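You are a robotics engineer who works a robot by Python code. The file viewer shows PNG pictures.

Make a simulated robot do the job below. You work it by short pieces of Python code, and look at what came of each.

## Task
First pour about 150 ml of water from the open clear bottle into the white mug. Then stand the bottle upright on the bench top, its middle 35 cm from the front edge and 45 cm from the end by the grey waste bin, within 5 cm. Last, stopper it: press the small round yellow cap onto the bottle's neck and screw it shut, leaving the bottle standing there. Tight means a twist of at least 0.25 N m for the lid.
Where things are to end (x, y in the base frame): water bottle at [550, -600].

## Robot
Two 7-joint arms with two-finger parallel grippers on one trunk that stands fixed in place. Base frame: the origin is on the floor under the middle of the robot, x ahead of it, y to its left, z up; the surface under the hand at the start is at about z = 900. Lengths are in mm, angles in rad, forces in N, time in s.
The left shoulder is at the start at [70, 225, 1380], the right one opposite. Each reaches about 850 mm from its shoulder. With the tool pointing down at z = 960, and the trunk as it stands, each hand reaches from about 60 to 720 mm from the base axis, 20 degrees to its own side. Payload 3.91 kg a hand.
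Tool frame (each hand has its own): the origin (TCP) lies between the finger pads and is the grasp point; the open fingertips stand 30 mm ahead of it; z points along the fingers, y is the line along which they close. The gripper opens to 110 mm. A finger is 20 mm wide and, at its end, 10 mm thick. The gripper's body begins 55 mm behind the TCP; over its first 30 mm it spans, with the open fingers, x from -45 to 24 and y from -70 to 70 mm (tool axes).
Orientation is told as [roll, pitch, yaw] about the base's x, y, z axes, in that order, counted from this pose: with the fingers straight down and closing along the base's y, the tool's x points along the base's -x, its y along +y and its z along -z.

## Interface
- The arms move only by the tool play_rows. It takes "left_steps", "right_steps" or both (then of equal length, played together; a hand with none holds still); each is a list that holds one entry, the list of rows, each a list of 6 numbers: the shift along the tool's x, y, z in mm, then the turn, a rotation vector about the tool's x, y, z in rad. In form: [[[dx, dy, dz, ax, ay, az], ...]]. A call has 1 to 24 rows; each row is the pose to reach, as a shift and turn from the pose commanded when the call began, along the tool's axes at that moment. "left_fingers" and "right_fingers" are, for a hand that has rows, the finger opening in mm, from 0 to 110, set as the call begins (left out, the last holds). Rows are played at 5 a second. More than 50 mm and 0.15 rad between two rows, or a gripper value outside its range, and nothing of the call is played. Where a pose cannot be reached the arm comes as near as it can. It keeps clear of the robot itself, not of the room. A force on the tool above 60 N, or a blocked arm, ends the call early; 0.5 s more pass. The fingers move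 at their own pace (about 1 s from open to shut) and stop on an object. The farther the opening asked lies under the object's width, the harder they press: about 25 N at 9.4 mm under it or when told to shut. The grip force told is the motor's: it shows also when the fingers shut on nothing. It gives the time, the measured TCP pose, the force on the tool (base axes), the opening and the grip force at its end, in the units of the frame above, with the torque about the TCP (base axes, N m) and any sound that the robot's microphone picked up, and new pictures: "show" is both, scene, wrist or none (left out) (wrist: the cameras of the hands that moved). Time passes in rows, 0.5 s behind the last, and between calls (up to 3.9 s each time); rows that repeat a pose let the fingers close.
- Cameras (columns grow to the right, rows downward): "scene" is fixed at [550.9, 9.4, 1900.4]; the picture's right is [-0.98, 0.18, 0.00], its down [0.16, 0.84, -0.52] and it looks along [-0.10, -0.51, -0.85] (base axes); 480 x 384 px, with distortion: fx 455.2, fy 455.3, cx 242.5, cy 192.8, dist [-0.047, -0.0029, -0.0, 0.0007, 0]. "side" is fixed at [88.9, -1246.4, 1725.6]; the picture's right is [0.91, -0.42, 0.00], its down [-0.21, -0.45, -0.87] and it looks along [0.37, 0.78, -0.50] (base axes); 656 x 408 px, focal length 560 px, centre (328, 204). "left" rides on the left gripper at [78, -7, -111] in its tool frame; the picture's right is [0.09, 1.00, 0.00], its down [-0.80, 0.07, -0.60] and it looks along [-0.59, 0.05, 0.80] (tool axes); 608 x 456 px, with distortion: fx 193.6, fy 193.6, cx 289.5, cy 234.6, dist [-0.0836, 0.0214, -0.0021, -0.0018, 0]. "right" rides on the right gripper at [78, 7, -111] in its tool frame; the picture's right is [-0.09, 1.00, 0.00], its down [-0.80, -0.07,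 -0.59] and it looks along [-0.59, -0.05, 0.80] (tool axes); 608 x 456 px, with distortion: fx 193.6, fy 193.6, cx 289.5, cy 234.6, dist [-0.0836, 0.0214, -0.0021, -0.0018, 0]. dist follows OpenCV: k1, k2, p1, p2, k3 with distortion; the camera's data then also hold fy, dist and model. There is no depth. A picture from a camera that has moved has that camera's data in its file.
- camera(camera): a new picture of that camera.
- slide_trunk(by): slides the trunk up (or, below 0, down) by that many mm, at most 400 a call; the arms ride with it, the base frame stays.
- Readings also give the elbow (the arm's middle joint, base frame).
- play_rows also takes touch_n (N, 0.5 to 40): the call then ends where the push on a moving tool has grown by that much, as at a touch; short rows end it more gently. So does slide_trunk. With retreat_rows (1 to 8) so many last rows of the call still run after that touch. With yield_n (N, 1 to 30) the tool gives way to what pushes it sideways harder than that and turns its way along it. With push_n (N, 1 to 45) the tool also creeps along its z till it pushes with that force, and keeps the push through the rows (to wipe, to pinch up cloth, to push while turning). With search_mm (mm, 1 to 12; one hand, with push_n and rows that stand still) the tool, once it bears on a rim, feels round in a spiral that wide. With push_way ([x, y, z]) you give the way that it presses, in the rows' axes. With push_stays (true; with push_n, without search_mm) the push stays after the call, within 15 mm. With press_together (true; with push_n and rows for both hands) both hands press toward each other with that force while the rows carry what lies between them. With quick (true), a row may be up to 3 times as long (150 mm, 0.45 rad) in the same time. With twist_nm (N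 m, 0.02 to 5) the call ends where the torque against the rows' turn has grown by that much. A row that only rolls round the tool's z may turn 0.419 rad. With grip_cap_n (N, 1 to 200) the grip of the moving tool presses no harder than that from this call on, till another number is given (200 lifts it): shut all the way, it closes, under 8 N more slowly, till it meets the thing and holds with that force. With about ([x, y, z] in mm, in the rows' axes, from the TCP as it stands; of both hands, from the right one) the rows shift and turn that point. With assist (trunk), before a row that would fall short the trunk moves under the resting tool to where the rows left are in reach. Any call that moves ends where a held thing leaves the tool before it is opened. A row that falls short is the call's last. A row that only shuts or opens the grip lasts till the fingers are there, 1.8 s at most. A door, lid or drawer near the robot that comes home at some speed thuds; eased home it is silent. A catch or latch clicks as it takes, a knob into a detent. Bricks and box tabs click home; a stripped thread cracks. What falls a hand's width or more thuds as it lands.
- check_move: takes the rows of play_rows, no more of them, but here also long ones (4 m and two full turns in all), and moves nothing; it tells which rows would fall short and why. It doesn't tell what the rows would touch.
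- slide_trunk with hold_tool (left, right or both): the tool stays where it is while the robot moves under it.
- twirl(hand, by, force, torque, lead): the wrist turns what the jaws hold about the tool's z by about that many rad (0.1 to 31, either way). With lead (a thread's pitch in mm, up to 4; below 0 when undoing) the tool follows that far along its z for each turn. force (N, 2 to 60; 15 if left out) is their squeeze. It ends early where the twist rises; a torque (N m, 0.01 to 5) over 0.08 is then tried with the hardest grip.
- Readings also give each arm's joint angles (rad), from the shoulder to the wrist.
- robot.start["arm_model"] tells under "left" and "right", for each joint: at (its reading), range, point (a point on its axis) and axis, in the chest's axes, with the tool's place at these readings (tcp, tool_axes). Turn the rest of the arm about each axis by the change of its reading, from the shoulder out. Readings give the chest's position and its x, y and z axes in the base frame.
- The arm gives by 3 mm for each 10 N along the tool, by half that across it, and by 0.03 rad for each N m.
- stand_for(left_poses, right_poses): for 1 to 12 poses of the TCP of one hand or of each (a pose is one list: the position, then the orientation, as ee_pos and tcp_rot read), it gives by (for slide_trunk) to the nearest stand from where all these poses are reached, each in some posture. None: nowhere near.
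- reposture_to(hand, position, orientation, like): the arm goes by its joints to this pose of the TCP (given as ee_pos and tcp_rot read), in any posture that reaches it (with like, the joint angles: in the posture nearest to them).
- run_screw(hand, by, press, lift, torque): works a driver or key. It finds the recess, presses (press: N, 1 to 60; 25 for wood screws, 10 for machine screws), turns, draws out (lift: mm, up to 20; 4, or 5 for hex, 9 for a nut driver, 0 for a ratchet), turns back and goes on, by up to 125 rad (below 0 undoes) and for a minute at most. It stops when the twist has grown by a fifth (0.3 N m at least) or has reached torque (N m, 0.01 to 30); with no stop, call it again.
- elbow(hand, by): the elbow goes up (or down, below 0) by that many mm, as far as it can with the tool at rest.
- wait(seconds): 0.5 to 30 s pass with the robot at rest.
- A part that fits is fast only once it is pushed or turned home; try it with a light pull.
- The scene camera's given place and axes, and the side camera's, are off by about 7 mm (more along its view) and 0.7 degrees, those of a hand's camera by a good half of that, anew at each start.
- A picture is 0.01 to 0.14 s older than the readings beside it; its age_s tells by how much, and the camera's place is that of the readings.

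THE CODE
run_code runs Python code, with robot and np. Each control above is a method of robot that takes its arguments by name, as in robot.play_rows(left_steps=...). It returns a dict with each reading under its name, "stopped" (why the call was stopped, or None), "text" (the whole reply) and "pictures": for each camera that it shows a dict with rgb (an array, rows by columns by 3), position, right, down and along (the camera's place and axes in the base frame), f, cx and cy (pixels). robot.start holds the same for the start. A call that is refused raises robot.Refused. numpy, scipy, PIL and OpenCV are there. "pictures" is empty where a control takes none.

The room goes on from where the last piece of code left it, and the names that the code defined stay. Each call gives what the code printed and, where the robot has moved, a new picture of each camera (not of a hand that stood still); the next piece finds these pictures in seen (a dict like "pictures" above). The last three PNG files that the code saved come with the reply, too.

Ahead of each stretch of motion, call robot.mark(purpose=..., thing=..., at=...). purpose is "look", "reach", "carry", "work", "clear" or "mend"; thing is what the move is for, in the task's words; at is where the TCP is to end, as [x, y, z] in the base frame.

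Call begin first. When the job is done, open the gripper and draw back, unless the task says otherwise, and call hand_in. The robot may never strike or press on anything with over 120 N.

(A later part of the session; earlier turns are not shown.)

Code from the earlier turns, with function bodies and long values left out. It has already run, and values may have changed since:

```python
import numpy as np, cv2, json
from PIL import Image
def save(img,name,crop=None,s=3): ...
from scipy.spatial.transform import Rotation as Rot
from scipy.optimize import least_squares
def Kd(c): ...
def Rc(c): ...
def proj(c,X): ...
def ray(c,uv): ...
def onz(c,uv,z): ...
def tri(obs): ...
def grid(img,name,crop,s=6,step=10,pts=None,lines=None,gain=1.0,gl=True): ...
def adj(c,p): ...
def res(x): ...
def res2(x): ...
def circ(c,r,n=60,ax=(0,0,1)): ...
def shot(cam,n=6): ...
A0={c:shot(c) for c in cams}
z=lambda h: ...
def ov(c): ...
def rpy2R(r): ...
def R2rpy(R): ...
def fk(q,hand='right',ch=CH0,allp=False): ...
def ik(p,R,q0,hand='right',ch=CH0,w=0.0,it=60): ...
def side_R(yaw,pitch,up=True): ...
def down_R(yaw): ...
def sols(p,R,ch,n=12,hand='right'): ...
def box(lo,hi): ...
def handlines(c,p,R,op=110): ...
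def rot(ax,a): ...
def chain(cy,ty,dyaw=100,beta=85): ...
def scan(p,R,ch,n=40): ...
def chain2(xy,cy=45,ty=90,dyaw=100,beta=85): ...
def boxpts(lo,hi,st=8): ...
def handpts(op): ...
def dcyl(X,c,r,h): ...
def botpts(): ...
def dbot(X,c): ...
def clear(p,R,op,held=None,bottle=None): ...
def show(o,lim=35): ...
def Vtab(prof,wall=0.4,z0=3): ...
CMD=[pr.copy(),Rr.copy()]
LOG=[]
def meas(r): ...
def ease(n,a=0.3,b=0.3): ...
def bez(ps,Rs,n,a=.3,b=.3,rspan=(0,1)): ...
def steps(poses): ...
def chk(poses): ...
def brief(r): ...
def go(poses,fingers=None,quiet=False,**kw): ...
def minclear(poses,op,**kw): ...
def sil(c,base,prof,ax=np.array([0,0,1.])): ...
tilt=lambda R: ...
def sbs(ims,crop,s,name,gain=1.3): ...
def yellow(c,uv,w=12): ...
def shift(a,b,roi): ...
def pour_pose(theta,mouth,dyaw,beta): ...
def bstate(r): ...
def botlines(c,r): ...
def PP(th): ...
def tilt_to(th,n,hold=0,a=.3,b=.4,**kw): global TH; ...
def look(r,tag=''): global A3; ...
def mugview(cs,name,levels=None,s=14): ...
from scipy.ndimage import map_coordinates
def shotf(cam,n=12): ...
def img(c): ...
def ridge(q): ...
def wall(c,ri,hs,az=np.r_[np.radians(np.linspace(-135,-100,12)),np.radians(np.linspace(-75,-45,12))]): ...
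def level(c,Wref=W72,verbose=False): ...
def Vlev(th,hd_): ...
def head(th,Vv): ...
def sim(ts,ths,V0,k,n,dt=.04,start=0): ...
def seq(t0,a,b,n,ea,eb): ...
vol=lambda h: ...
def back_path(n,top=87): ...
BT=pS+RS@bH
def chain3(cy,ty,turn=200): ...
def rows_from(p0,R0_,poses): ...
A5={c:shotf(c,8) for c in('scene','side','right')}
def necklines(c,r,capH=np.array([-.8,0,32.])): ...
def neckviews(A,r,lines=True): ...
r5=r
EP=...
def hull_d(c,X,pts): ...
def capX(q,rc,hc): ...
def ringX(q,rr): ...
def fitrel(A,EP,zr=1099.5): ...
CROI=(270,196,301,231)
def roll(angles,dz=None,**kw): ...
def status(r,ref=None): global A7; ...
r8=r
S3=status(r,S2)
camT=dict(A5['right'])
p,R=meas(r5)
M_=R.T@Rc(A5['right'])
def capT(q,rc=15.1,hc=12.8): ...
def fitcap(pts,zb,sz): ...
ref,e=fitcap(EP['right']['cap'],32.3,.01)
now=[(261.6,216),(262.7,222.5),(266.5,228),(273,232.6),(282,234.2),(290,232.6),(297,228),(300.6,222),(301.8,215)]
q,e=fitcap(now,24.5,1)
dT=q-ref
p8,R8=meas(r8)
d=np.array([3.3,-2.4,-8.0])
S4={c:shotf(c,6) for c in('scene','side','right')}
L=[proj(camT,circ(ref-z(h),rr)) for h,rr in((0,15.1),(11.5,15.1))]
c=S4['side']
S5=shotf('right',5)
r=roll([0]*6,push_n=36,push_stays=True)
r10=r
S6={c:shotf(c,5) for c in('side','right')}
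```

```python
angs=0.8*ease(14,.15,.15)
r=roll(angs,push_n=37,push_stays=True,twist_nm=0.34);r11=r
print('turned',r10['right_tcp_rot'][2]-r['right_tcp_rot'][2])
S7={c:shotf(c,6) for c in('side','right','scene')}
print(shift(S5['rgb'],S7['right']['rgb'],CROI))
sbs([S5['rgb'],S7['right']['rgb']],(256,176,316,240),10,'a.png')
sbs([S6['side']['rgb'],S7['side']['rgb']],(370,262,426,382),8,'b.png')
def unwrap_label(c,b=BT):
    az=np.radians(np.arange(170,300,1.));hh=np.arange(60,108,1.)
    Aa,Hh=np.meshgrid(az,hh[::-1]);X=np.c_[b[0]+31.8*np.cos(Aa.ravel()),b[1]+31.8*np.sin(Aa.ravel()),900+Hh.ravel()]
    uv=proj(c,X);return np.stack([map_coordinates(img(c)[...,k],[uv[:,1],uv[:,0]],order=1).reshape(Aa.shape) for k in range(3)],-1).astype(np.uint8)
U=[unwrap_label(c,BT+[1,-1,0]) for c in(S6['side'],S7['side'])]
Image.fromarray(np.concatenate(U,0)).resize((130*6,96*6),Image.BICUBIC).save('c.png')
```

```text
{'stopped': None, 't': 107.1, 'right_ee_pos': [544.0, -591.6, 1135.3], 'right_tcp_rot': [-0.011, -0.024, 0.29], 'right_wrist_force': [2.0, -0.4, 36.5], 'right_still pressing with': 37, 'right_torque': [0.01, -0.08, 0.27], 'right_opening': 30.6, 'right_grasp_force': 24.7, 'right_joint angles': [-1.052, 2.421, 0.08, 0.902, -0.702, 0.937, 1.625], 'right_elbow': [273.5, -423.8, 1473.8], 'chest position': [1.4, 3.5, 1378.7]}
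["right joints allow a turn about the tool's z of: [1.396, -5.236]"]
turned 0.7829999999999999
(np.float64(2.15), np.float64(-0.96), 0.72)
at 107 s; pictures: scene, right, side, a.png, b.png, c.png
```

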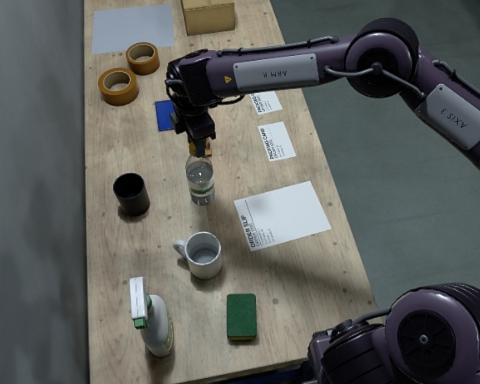

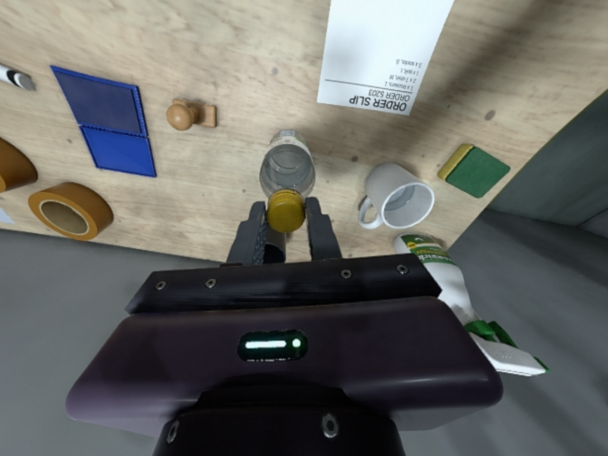

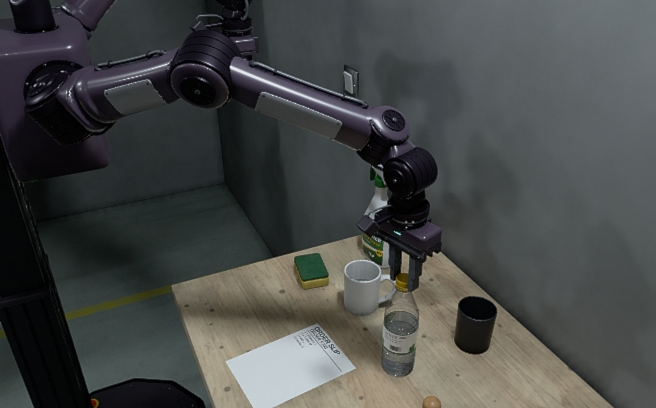

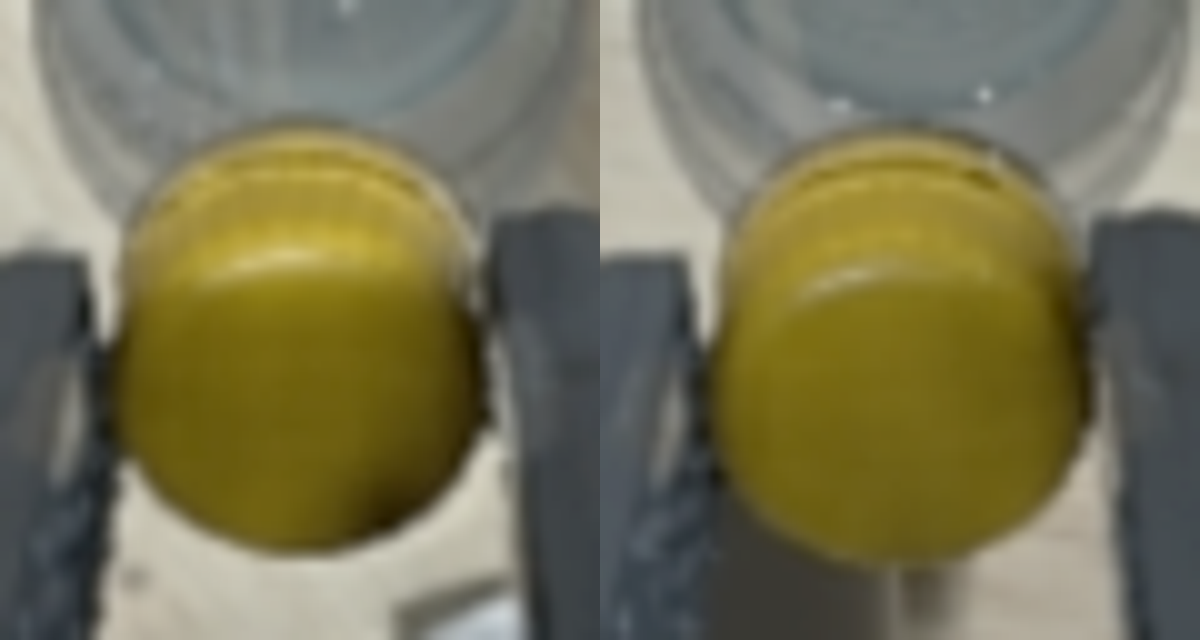

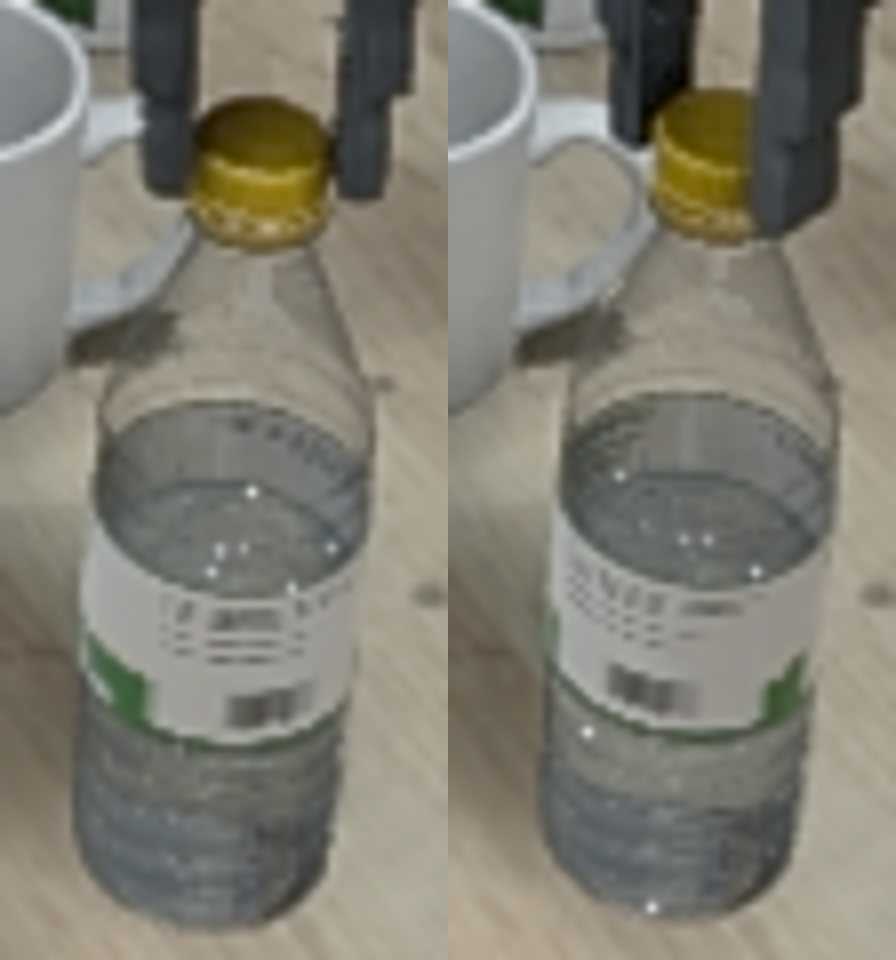

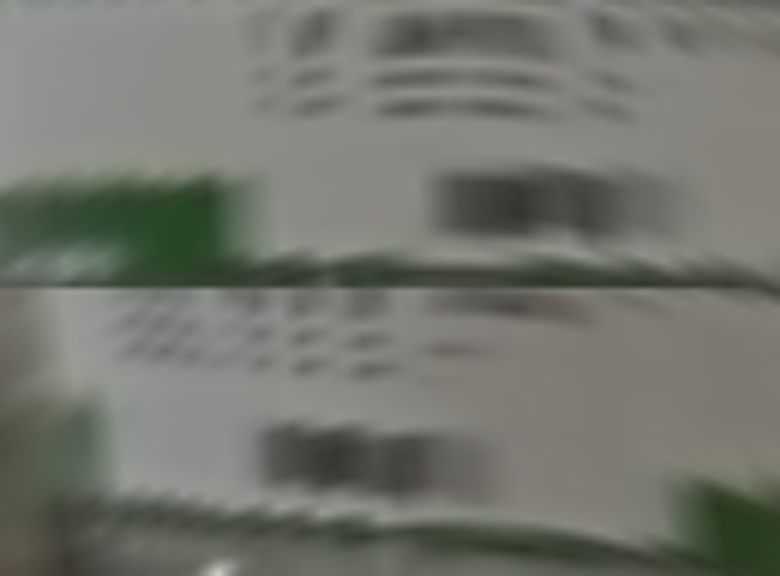

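```python
angs=np.r_[0,0,0,0.38*ease(8,.2,.15)]
r=roll(angs,push_n=44,push_stays=True,twist_nm=0.2);r12=r
print('turned',r11['right_tcp_rot'][2]-r['right_tcp_rot'][2])
w=robot.wait(seconds=0.5);print(w['right_torque'],w['right_mean force'],w['right_ee_pos'])
S8={c:shotf(c,6) for c in('side','right','scene')}
sbs([S7['right']['rgb'],S8['right']['rgb']],(256,176,316,240),10,'a.png')
sbs([S7['side']['rgb'],S8['side']['rgb']],(370,262,426,382),8,'b.png')
U=[unwrap_label(c,BT+[5,0,0]) for c in(S7['side'],S8['side'])]
Image.fromarray(np.concatenate(U,0)).resize((130*6,96*6),Image.BICUBIC).save('c.png')
```

```text
{'stopped': None, 't': 110.6, 'right_ee_pos': [543.3, -591.6, 1124.8], 'right_tcp_rot': [-0.007, -0.025, -0.092], 'right_wrist_force': [0.4, -1.7, 39.8], 'right_still pressing with': 44, 'right_torque': [-0.02, -0.03, 0.27], 'right_opening': 30.5, 'right_grasp_force': 25.2, 'right_joint angles': [-1.115, 2.396, 0.192, 0.846, -0.817, 0.895, 1.908], 'right_elbow': [280.7, -429.2, 1460.3], 'chest position': [-1.2, 3.5, 1378.7]}
["right joints allow a turn about the tool's z of: [1.047, -5.76]"]
turned 0.382
[0.02, -0.04, 0.19] [0.08, -1.09, 41.2] [543.3, -591.6, 1124.8]
at 111 s; pictures: scene, right, side, a.png, b.png, c.png
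```

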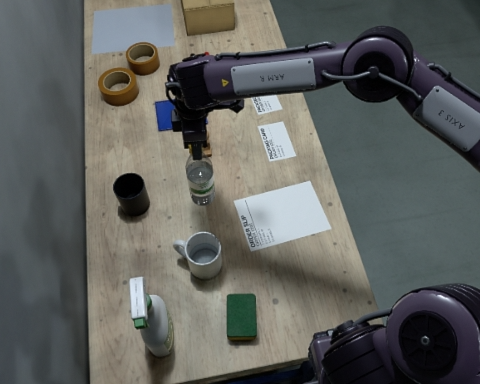

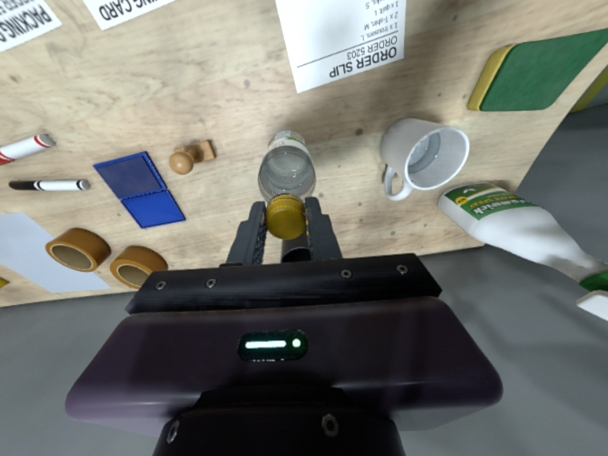

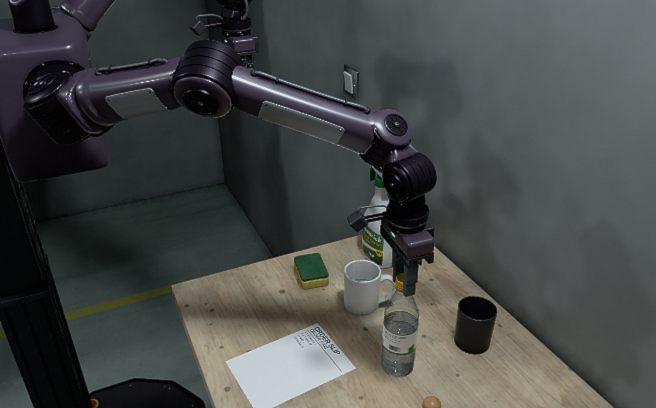

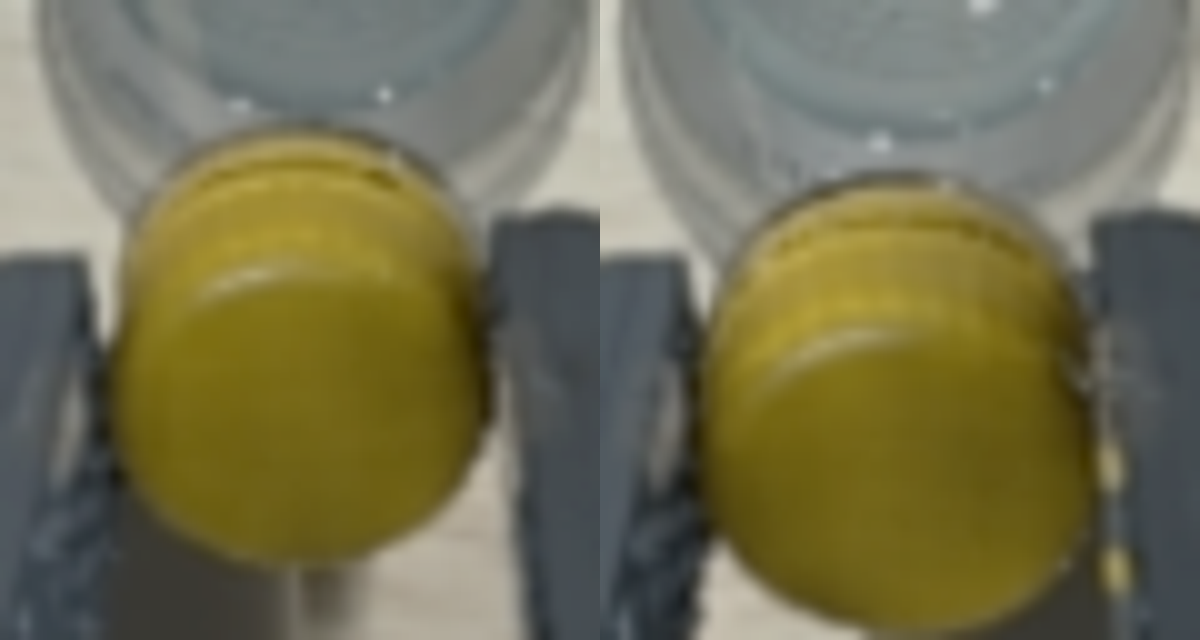

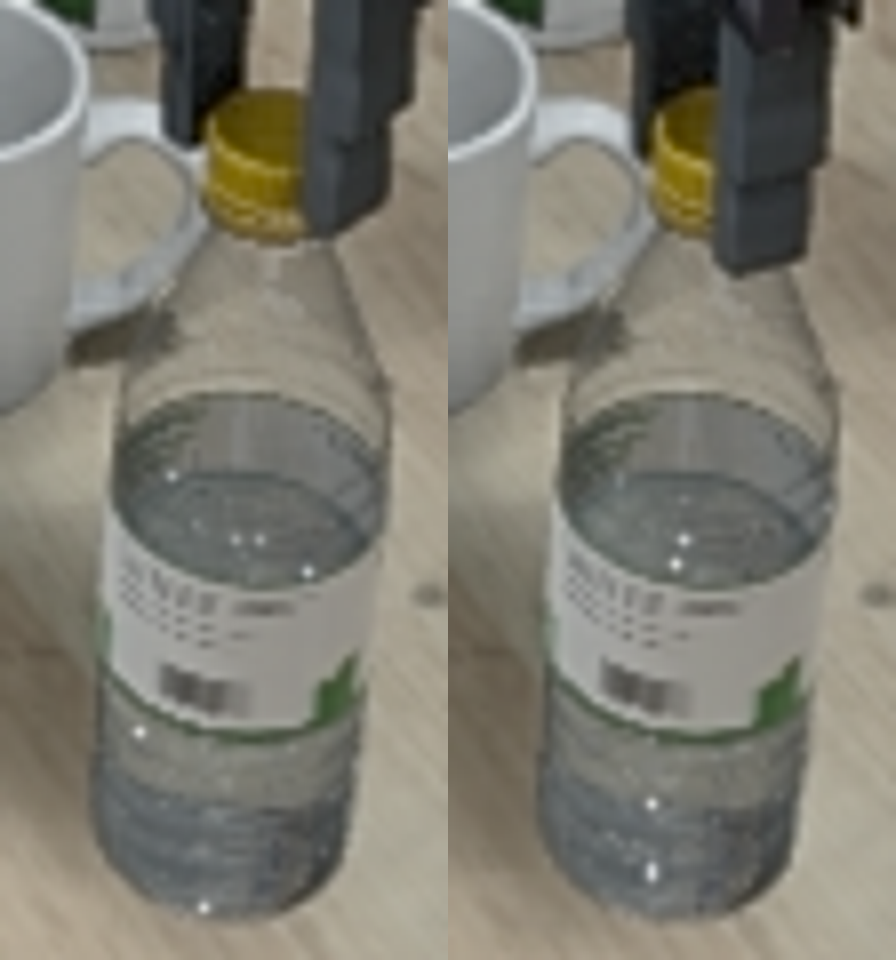

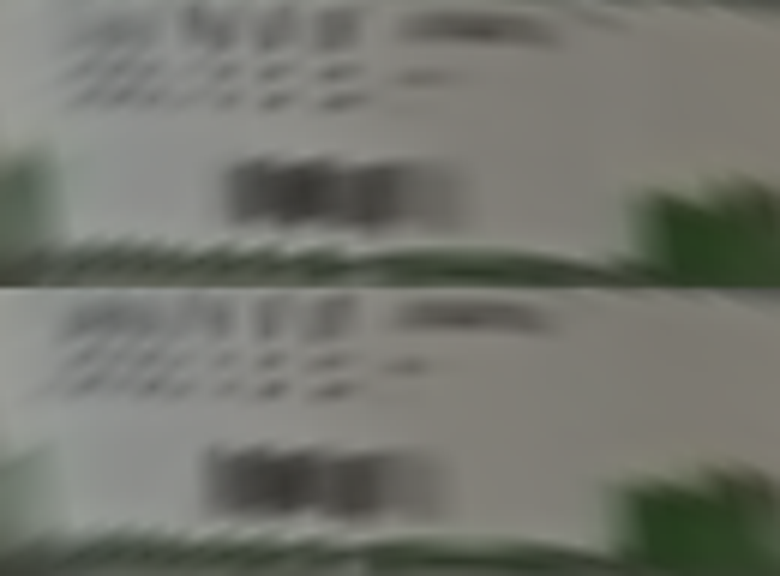

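```python
r=roll([0]*4,push_n=2)
p,R=meas(r)
if r['right_wrist_force'][2]<8:
    r=roll([0],right_fingers=42)
    p,R=meas(r)
    Rn=down_R(25)
    CMD[:]=[p,R]
    tgt=np.array([p[0],p[1],1153.])
    r=go(bez([p,tgt],[R,Rn],6,.3,.3))
S9={c:shotf(c,6) for c in('side','right','scene')};r13=r
c=S9['right'];grid(c['rgb'],'a.png',(252,166,320,230),12,step=5,gain=1.2)
c=S9['side'];grid(c['rgb'],'b.png',(382,260,424,300),22,step=5,gain=1.4)
c=S9['scene'];grid(c['rgb'],'c.png',(180,128,214,162),24,step=5,gain=1.4)
```

```text
{'stopped': None, 't': 112.1, 'right_ee_pos': [541.9, -594.4, 1125.2], 'right_tcp_rot': [0.008, -0.014, -0.1], 'right_wrist_force': [1.5, 0.4, 2.1], 'right_mean force': [1.3, 0.86, 16.56], 'right_torque': [0.1, -0.27, 0.04], 'right_opening': 30.6, 'right_grasp_force': 25.4, 'right_joint angles': [-1.079, 2.386, 0.182, 0.878, -0.841, 0.897, 1.897], 'right_elbow': [273.0, -425.9, 1464.3], 'chest position': [5.1, -3.0, 1377.9]}
["right joints allow a turn about the tool's z of: [1.222, -5.585]"]
{'stopped': None, 't': 113.4, 'right_ee_pos': [540.5, -594.5, 1123.4], 'right_tcp_rot': [-0.001, -0.002, -0.108], 'right_wrist_force': [-0.2, -0.8, 0.0], 'right_mean force': [0.5, 0.41, 0.71], 'right_torque': [0.02, -0.01, -0.01], 'right_opening': 41.6, 'right_grasp_force': 0.1, 'right_joint angles': [-1.084, 2.391, 0.18, 0.88, -0.848, 0.895, 1.906], 'right_elbow': [275.0, -427.3, 1467.7], 'chest position': [6.3, -3.0, 1378.9]}
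["right joints allow a turn about the tool's z of: [1.222, -5.585]"]
{'stopped': None, 't': 114.9, 'right_ee_pos': [540.4, -593.9, 1153.4], 'right_tcp_rot': [0.005, -0.005, 0.439], 'right_wrist_force': [-0.3, 0.0, -0.9], 'right_torque': [-0.02, 0.0, 0.0], 'right_opening': 41.6, 'right_grasp_force': 0.1, 'right_joint angles': [-0.974, 2.445, 0.007, 0.948, -0.705, 0.981, 1.482], 'right_elbow': [270.6, -418.1, 1489.8], 'chest position': [6.3, -2.8, 1378.9]}
["right joints allow a turn about the tool's z of: [1.92, -4.887]"]
err [-0.1  0.6  0.4] [ 0.007 -0.002  0.003]
at 115 s; pictures: scene, right, left, side, a.png, b.png, c.png
```

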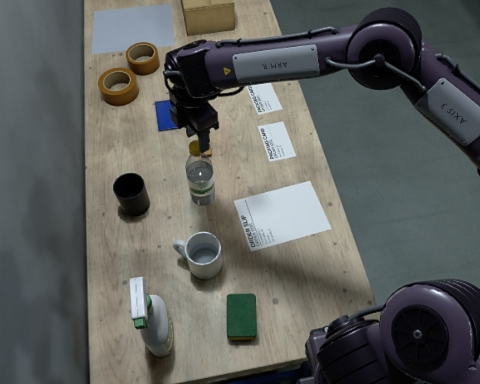

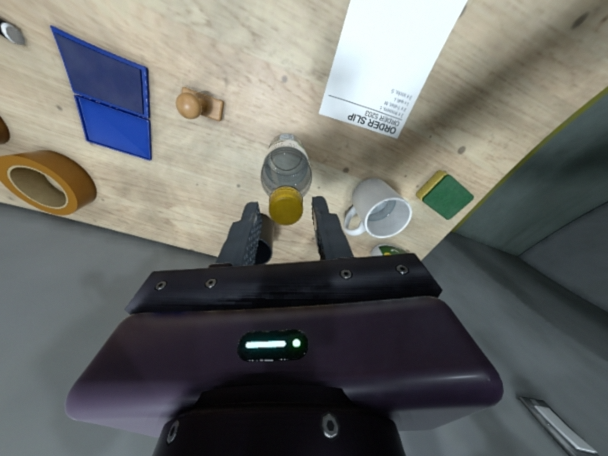

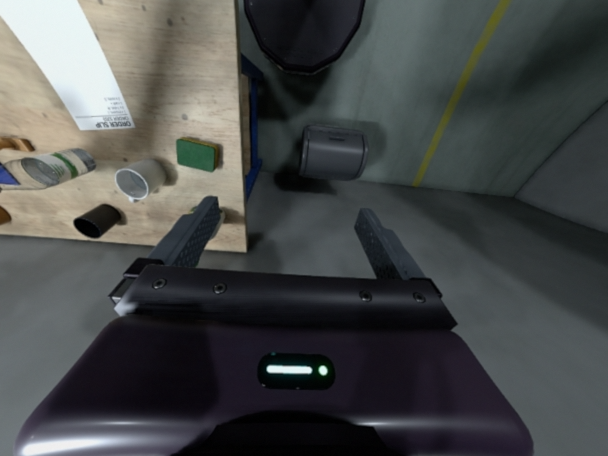

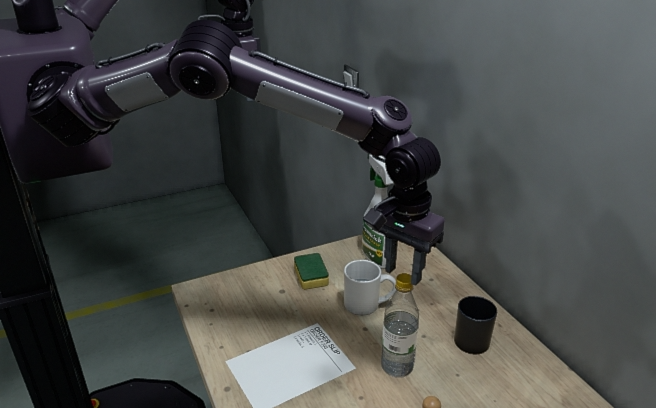

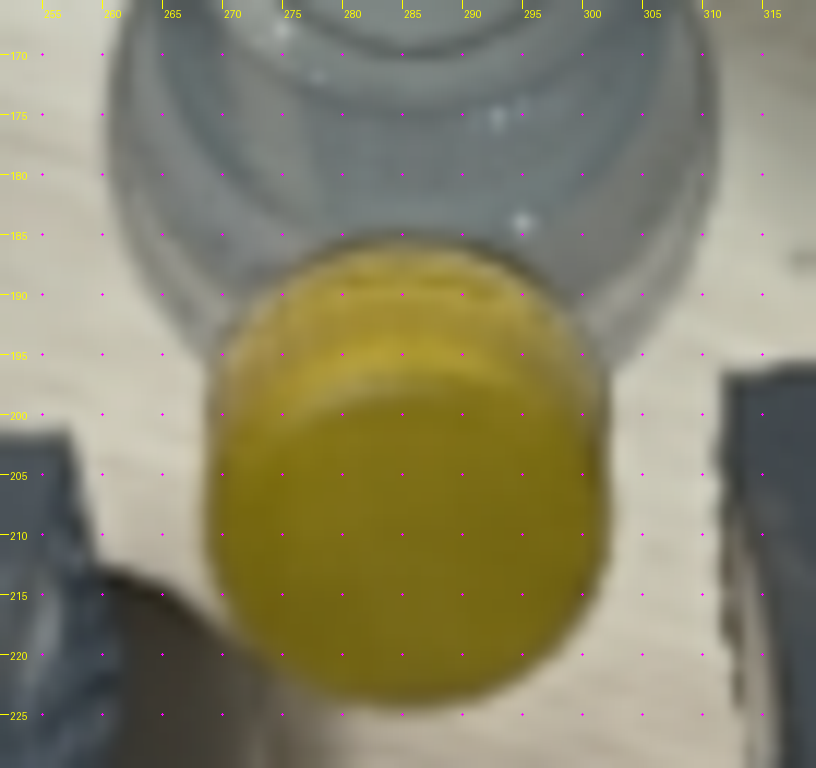

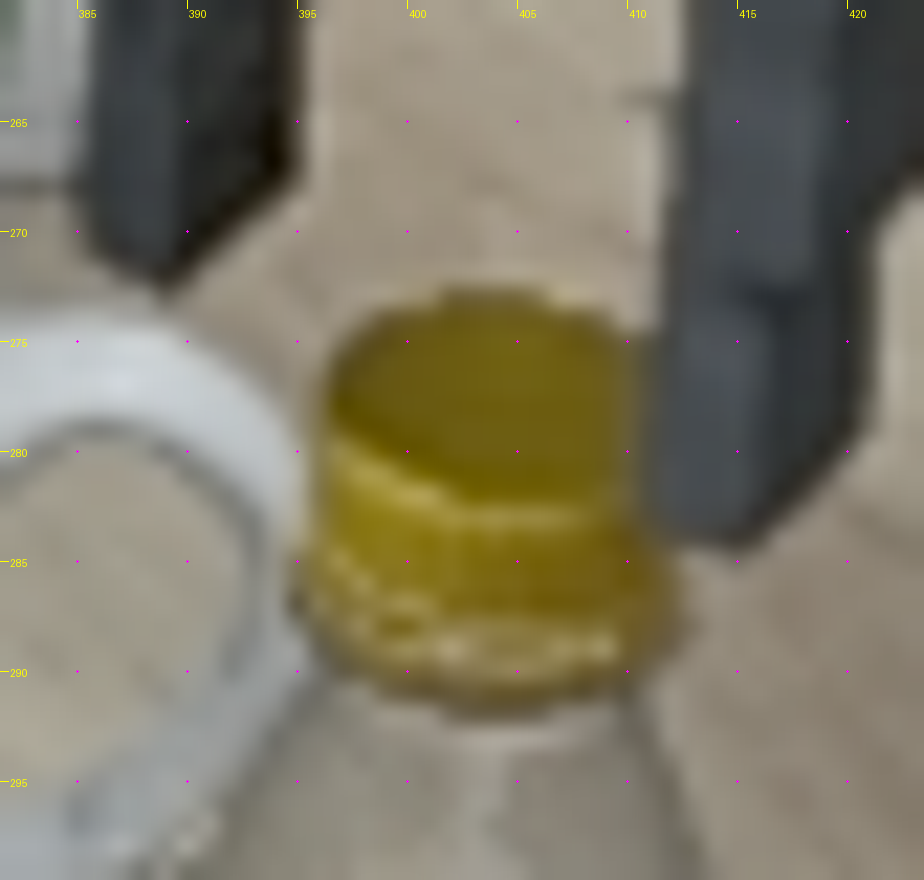

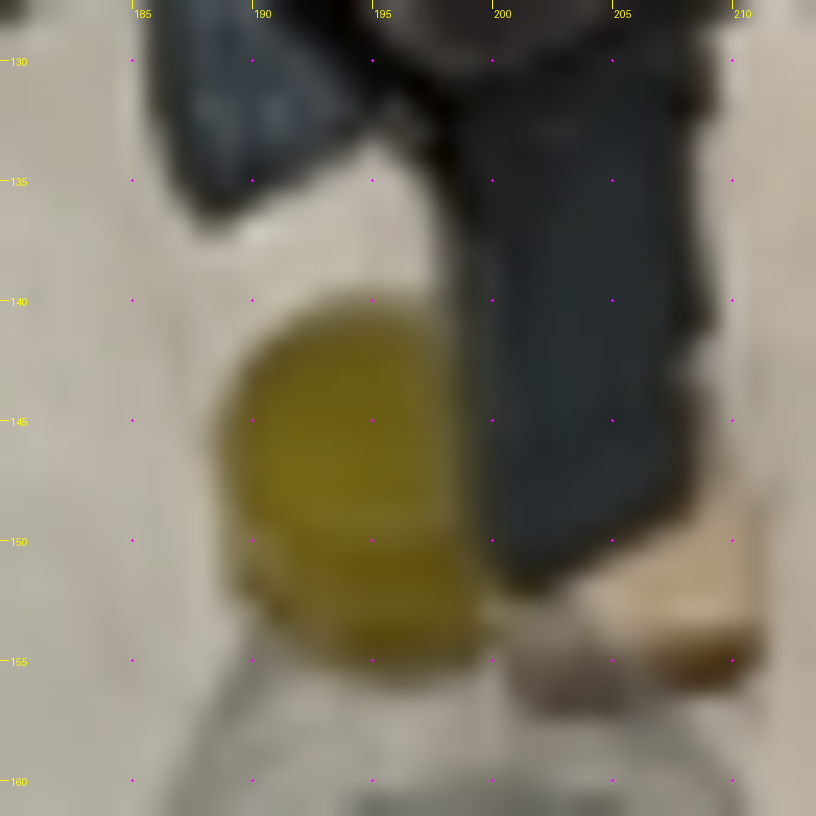

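```python
now=[(268.4,208),(269.5,215),(273,220.5),(278,223.7),(285.5,225),(293,223.4),(298.5,219.5),(301.7,213.5),(302.6,207)]
for sz in(.01,1,5): q,e=fitcap(now,49.3,sz);print(q,e,q-ref)
q,e=fitcap(now,49.3,1);dT=q-ref;p,R=meas(r13);print(R@dT*[1,1,0],p+R@dT)
print(tri([(S9['side'],(404.4,277.5)),(S9['scene'],(195.2,145))]),tri([(S3['side'],(402.2,278.7)),(S3['scene'],(197.5,144.3))]))
```

```text
[-5.328 -1.504 49.3  ] 0.6933556708938019 [-4.63  -0.713 17.   ]
[-5.096 -1.477 48.959] 0.6800468254741987 [-4.398 -0.686 16.659]
[-4.737 -1.436 48.428] 0.6586567394644322 [-4.039 -0.645 16.129]
[ 4.313  1.359 -0.   ] [ 544.713 -592.541 1136.76 ]
(array([ 547.078, -593.314, 1115.704]), [array([-0.3,  0.1]), array([-0.2, -0.1])]) (array([ 541.876, -594.413, 1115.535]), [array([-0.3,  0.1]), array([-0.2, -0.1])])
at 115 s; pictures: none, as the robot has not moved
```

```python
p,R=meas(r13)
Rq=Rot.from_rotvec([.009,.014,0]).as_matrix()@down_R(25)
tip=p+R@z(30)+[4.5,1.3,0]
tcp=lambda dz:tip-z(dz)-Rq@z(30)
path=bez([CMD[0],tcp(0)+(CMD[0]-p)],[CMD[1],Rq],3,.3,.3)+[(tcp(d)+(CMD[0]-p),Rq) for d in(1,3.5,6,8,10)]
robot.mark(purpose='work',thing='screw the yellow cap tight',at=[545,-593,1146])
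r=go(path,fingers=17,touch_n=3);r14=r
S10={c:shotf(c,5) for c in('side','right','scene')}
c=S10['right'];grid(c['rgb'],'a.png',(252,170,320,234),12,step=5,gain=1.2,lines=[proj(camT,circ([ref[0],ref[1],31.5],15.1))])
c=S10['side'];grid(c['rgb'],'b.png',(382,260,424,300),22,step=5,gain=1.4)
```

```text
{'stopped': "stopped in row 8 (right hand): the force on the tool changed by as much as was asked; the commanded pose now lies on the row's line, as far along as the tool got", 't': 117.1, 'right_ee_pos': [545.5, -592.1, 1146.9], 'right_tcp_rot': [0.019, 0.01, 0.439], 'right_wrist_force': [0.1, -0.6, 1.3], 'right_torque': [-0.01, -0.04, 0.01], 'right_opening': 16.4, 'right_grasp_force': 0.1, 'right_joint angles': [-1.035, 2.466, 0.014, 0.888, -0.693, 1.028, 1.492], 'right_elbow': [281.7, -413.3, 1479.0], 'chest position': [6.3, -2.7, 1378.9]}
["right joints allow a turn about the tool's z of: [1.745, -5.061]", "stopped in row 8 (right hand): the force on the tool changed by as much as was asked; the commanded pose now lies on the row's line, as far along as the tool got"]
err [0.  1.2 3.9] [0.004 0.003 0.003]
at 117 s; pictures: scene, right, side, a.png, b.png
```

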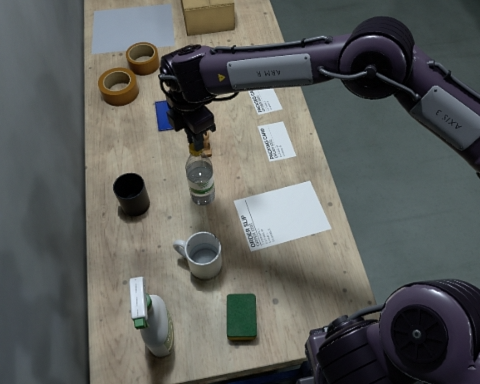

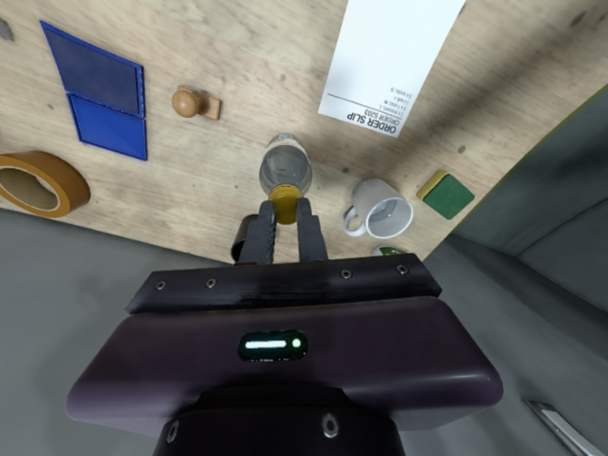

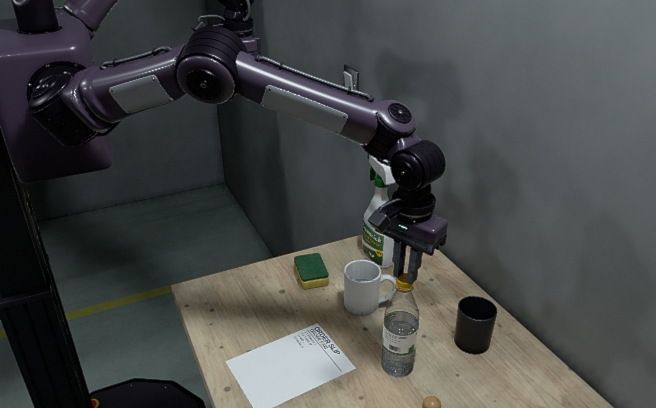

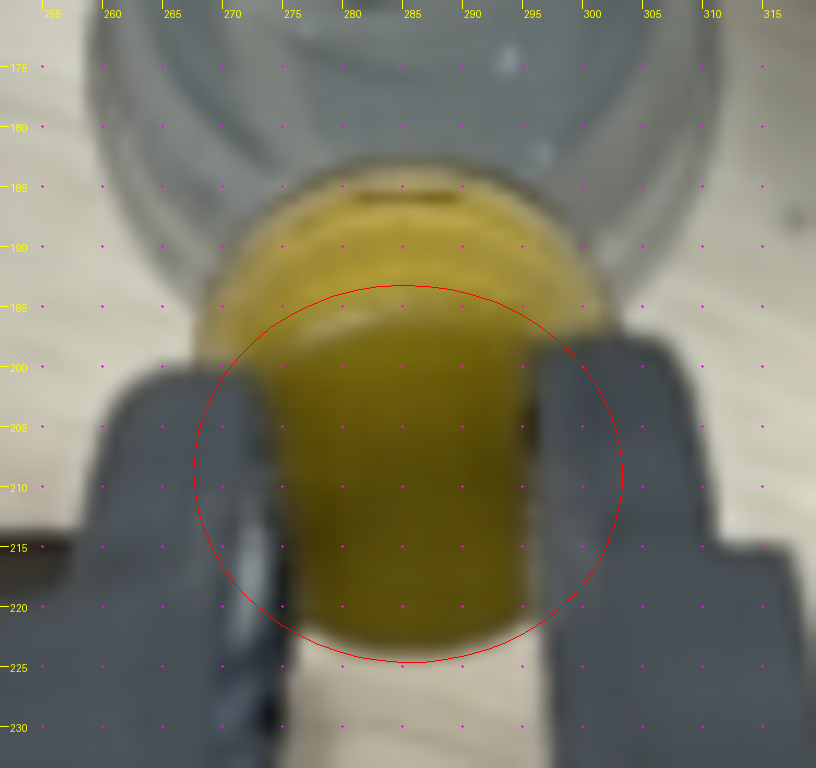

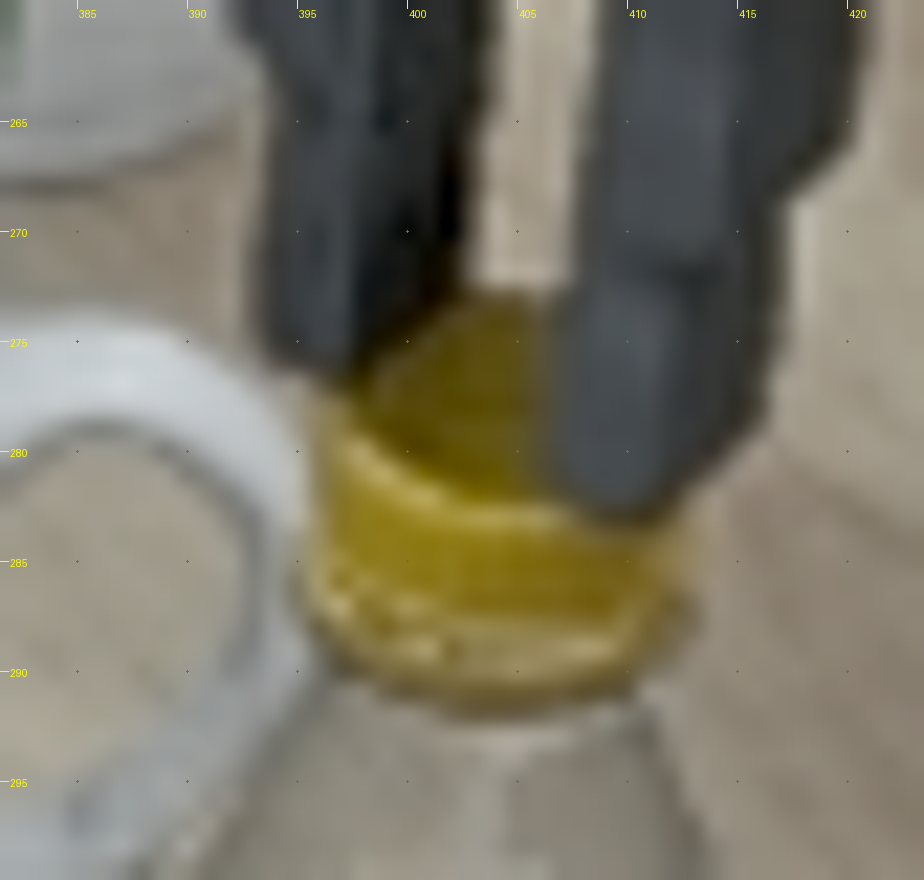

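```python
r=roll([0]*7,push_n=45,push_stays=True);r15=r
f=r['right_wrist_force']
if not r['stopped'] and abs(r['right_ee_pos'][2]-1146.5)<2.5 and np.hypot(f[0],f[1])<8 and np.hypot(*(np.array(r['right_ee_pos'][:2])-r14['right_ee_pos'][:2]))<5:
    r=roll(0.38*ease(8,.2,.1),push_n=45,push_stays=True,twist_nm=0.42);r16=r
    print('turned',r15['right_tcp_rot'][2]-r['right_tcp_rot'][2])
S11={c:shotf(c,6) for c in('side','right','scene')}
sbs([S10['right']['rgb'],S11['right']['rgb']],(256,170,316,234),10,'a.png')
sbs([S10['side']['rgb'],S11['side']['rgb']],(372,258,428,382),8,'b.png')
U=[unwrap_label(c,BT+[5,0,0]) for c in(S10['side'],S11['side'])]
Image.fromarray(np.concatenate(U,0)).resize((130*6,96*6),Image.BICUBIC).save('c.png')
```

```text
{'stopped': None, 't': 118.8, 'right_ee_pos': [546.6, -591.3, 1146.2], 'right_tcp_rot': [-0.003, 0.001, 0.436], 'right_wrist_force': [-2.7, -3.4, 44.7], 'right_mean force': [-1.7, -1.98, 30.59], 'right_still pressing with': 45, 'right_torque': [-0.14, 0.2, 0.04], 'right_opening': 16.8, 'right_grasp_force': 0.2, 'right_joint angles': [-1.075, 2.466, 0.031, 0.85, -0.674, 1.023, 1.506], 'right_elbow': [288.0, -414.7, 1472.2], 'chest position': [-1.8, 3.9, 1377.6]}
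["right joints allow a turn about the tool's z of: [1.571, -5.061]"]
{'stopped': None, 't': 121.5, 'right_ee_pos': [547.1, -586.4, 1147.9], 'right_tcp_rot': [0.009, -0.003, 0.07], 'right_wrist_force': [-2.7, 2.5, 44.1], 'right_still pressing with': 45, 'right_torque': [0.0, 0.12, 0.32], 'right_opening': 16.8, 'right_grasp_force': 0.0, 'right_joint angles': [-1.112, 2.449, 0.126, 0.799, -0.803, 1.009, 1.763], 'right_elbow': [285.6, -413.6, 1463.9], 'chest position': [-1.6, 5.0, 1377.8]}
["right joints allow a turn about the tool's z of: [1.222, -5.411]"]
turned 0.366
at 122 s; pictures: scene, right, left, side, a.png, b.png, c.png
```

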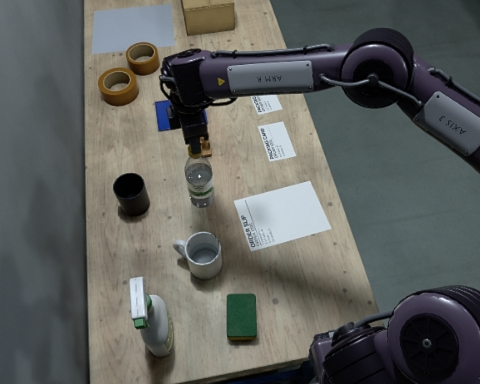

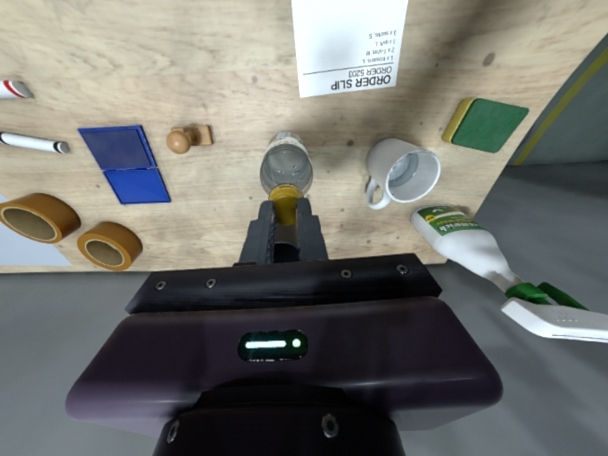

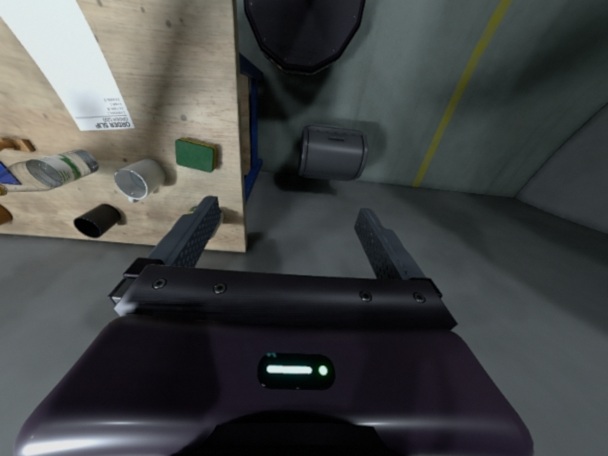

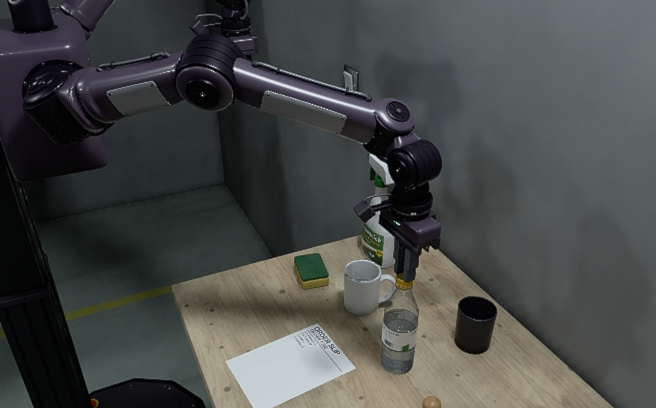

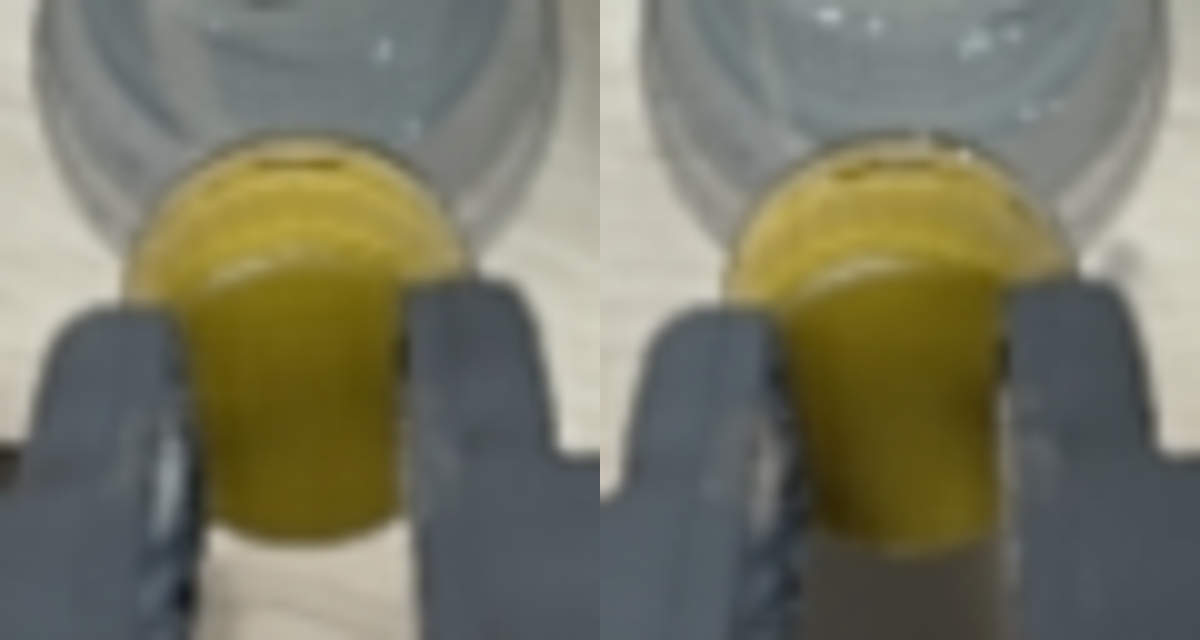

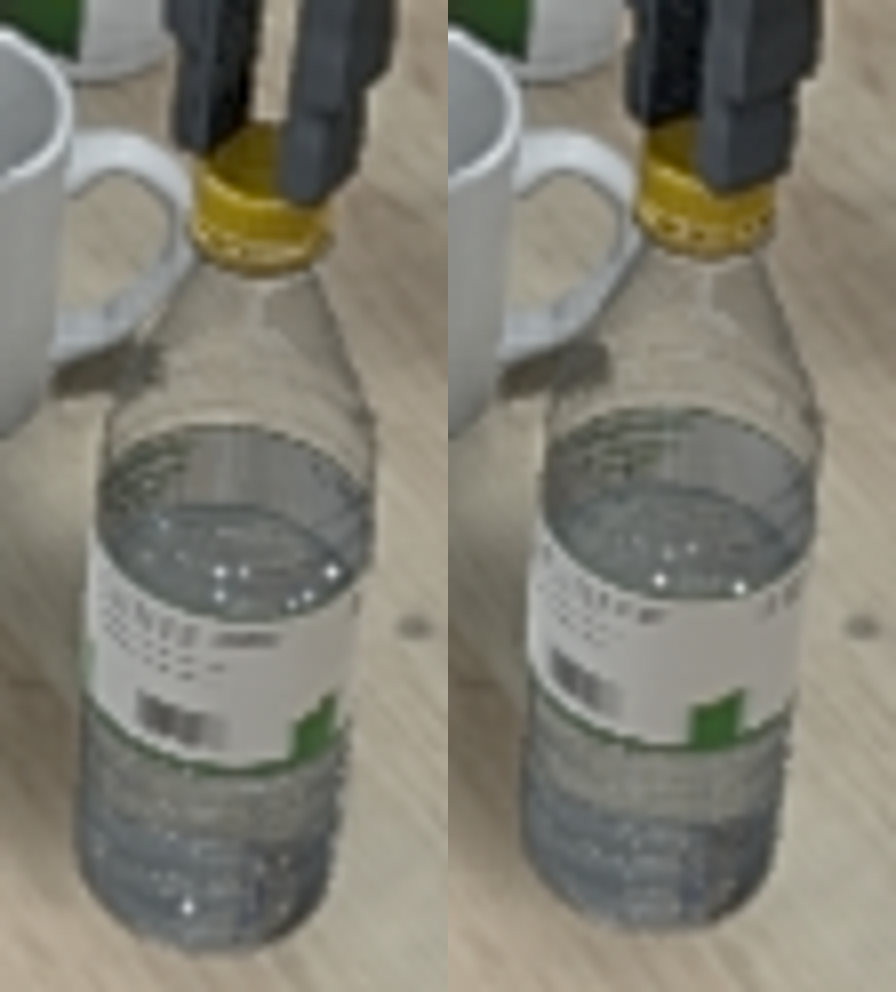

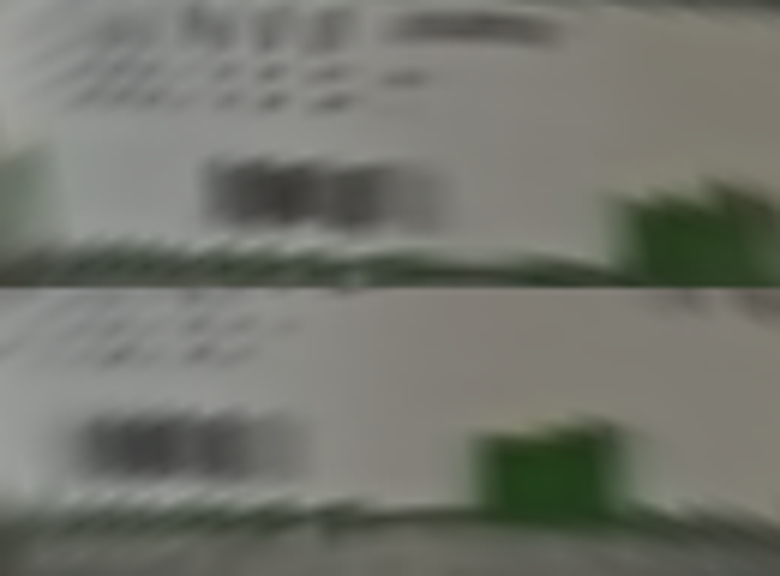

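```python
p,R=meas(r16)
home=np.array([400.,-470,1240])
robot.mark(purpose='clear',thing='water bottle with its yellow cap',at=[400,-470,1240])
rows=[list(map(float,np.r_[R.T@z(h),0,0,0])) for h in(3,8,14,21,30,40,47)]
r=robot.play_rows(right_steps=[rows]);LOG.append(r);CMD[:]=meas(r);brief(r)
if not r['stopped'] and r['right_ee_pos'][2]>1160:
    p0=CMD[0]
    path=bez([p0,p0+[-15,13,35],home],[CMD[1],down_R(0)],9,.3,.4)
    print(chk(path),show(minclear(path,110,bottle=np.array([548,-586,904.])),40))
    r=go(path,fingers=110)
Z={c:shotf(c,10) for c in('side','scene','right')}
sbs([A0['scene']['rgb'],Z['scene']['rgb']],(80,0,340,384),3,'a.png',gain=1.1)
sbs([A0['side']['rgb'],Z['side']['rgb']],(260,140,510,408),3,'b.png',gain=1.1)
grid(Z['side']['rgb'],'c.png',(372,258,432,384),8,gain=1.3,gl=False)
```

```text
{'stopped': None, 't': 123.4, 'right_ee_pos': [546.1, -593.7, 1167.9], 'right_tcp_rot': [0.018, 0.013, 0.059], 'right_wrist_force': [0.6, 0.0, 0.8], 'right_torque': [-0.01, -0.01, -0.02], 'right_opening': 16.4, 'right_grasp_force': 0.2, 'right_joint angles': [-1.031, 2.463, 0.075, 0.829, -0.857, 1.044, 1.733], 'right_elbow': [282.1, -411.6, 1478.7], 'chest position': [6.4, -3.6, 1377.0]}
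["right joints allow a turn about the tool's z of: [1.396, -5.236]"]
every row is in reach {}
{'stopped': None, 't': 125.6, 'right_ee_pos': [400.0, -469.4, 1239.2], 'right_tcp_rot': [-0.006, 0.003, 0.005], 'right_wrist_force': [0.8, -0.3, -0.1], 'right_torque': [0.0, 0.01, 0.03], 'right_opening': 109.8, 'right_grasp_force': 0.1, 'right_joint angles': [-0.073, 2.215, -0.031, 1.838, -1.264, 0.576, 1.941], 'right_elbow': [104.5, -463.3, 1555.2], 'chest position': [5.0, -1.8, 1377.5]}
["right joints allow a turn about the tool's z of: [1.047, -5.061]"]
err [ 0.   0.6 -0.8] [-0.006  0.003  0.005]
at 126 s; pictures: scene, right, left, side, a.png, b.png, c.png
```

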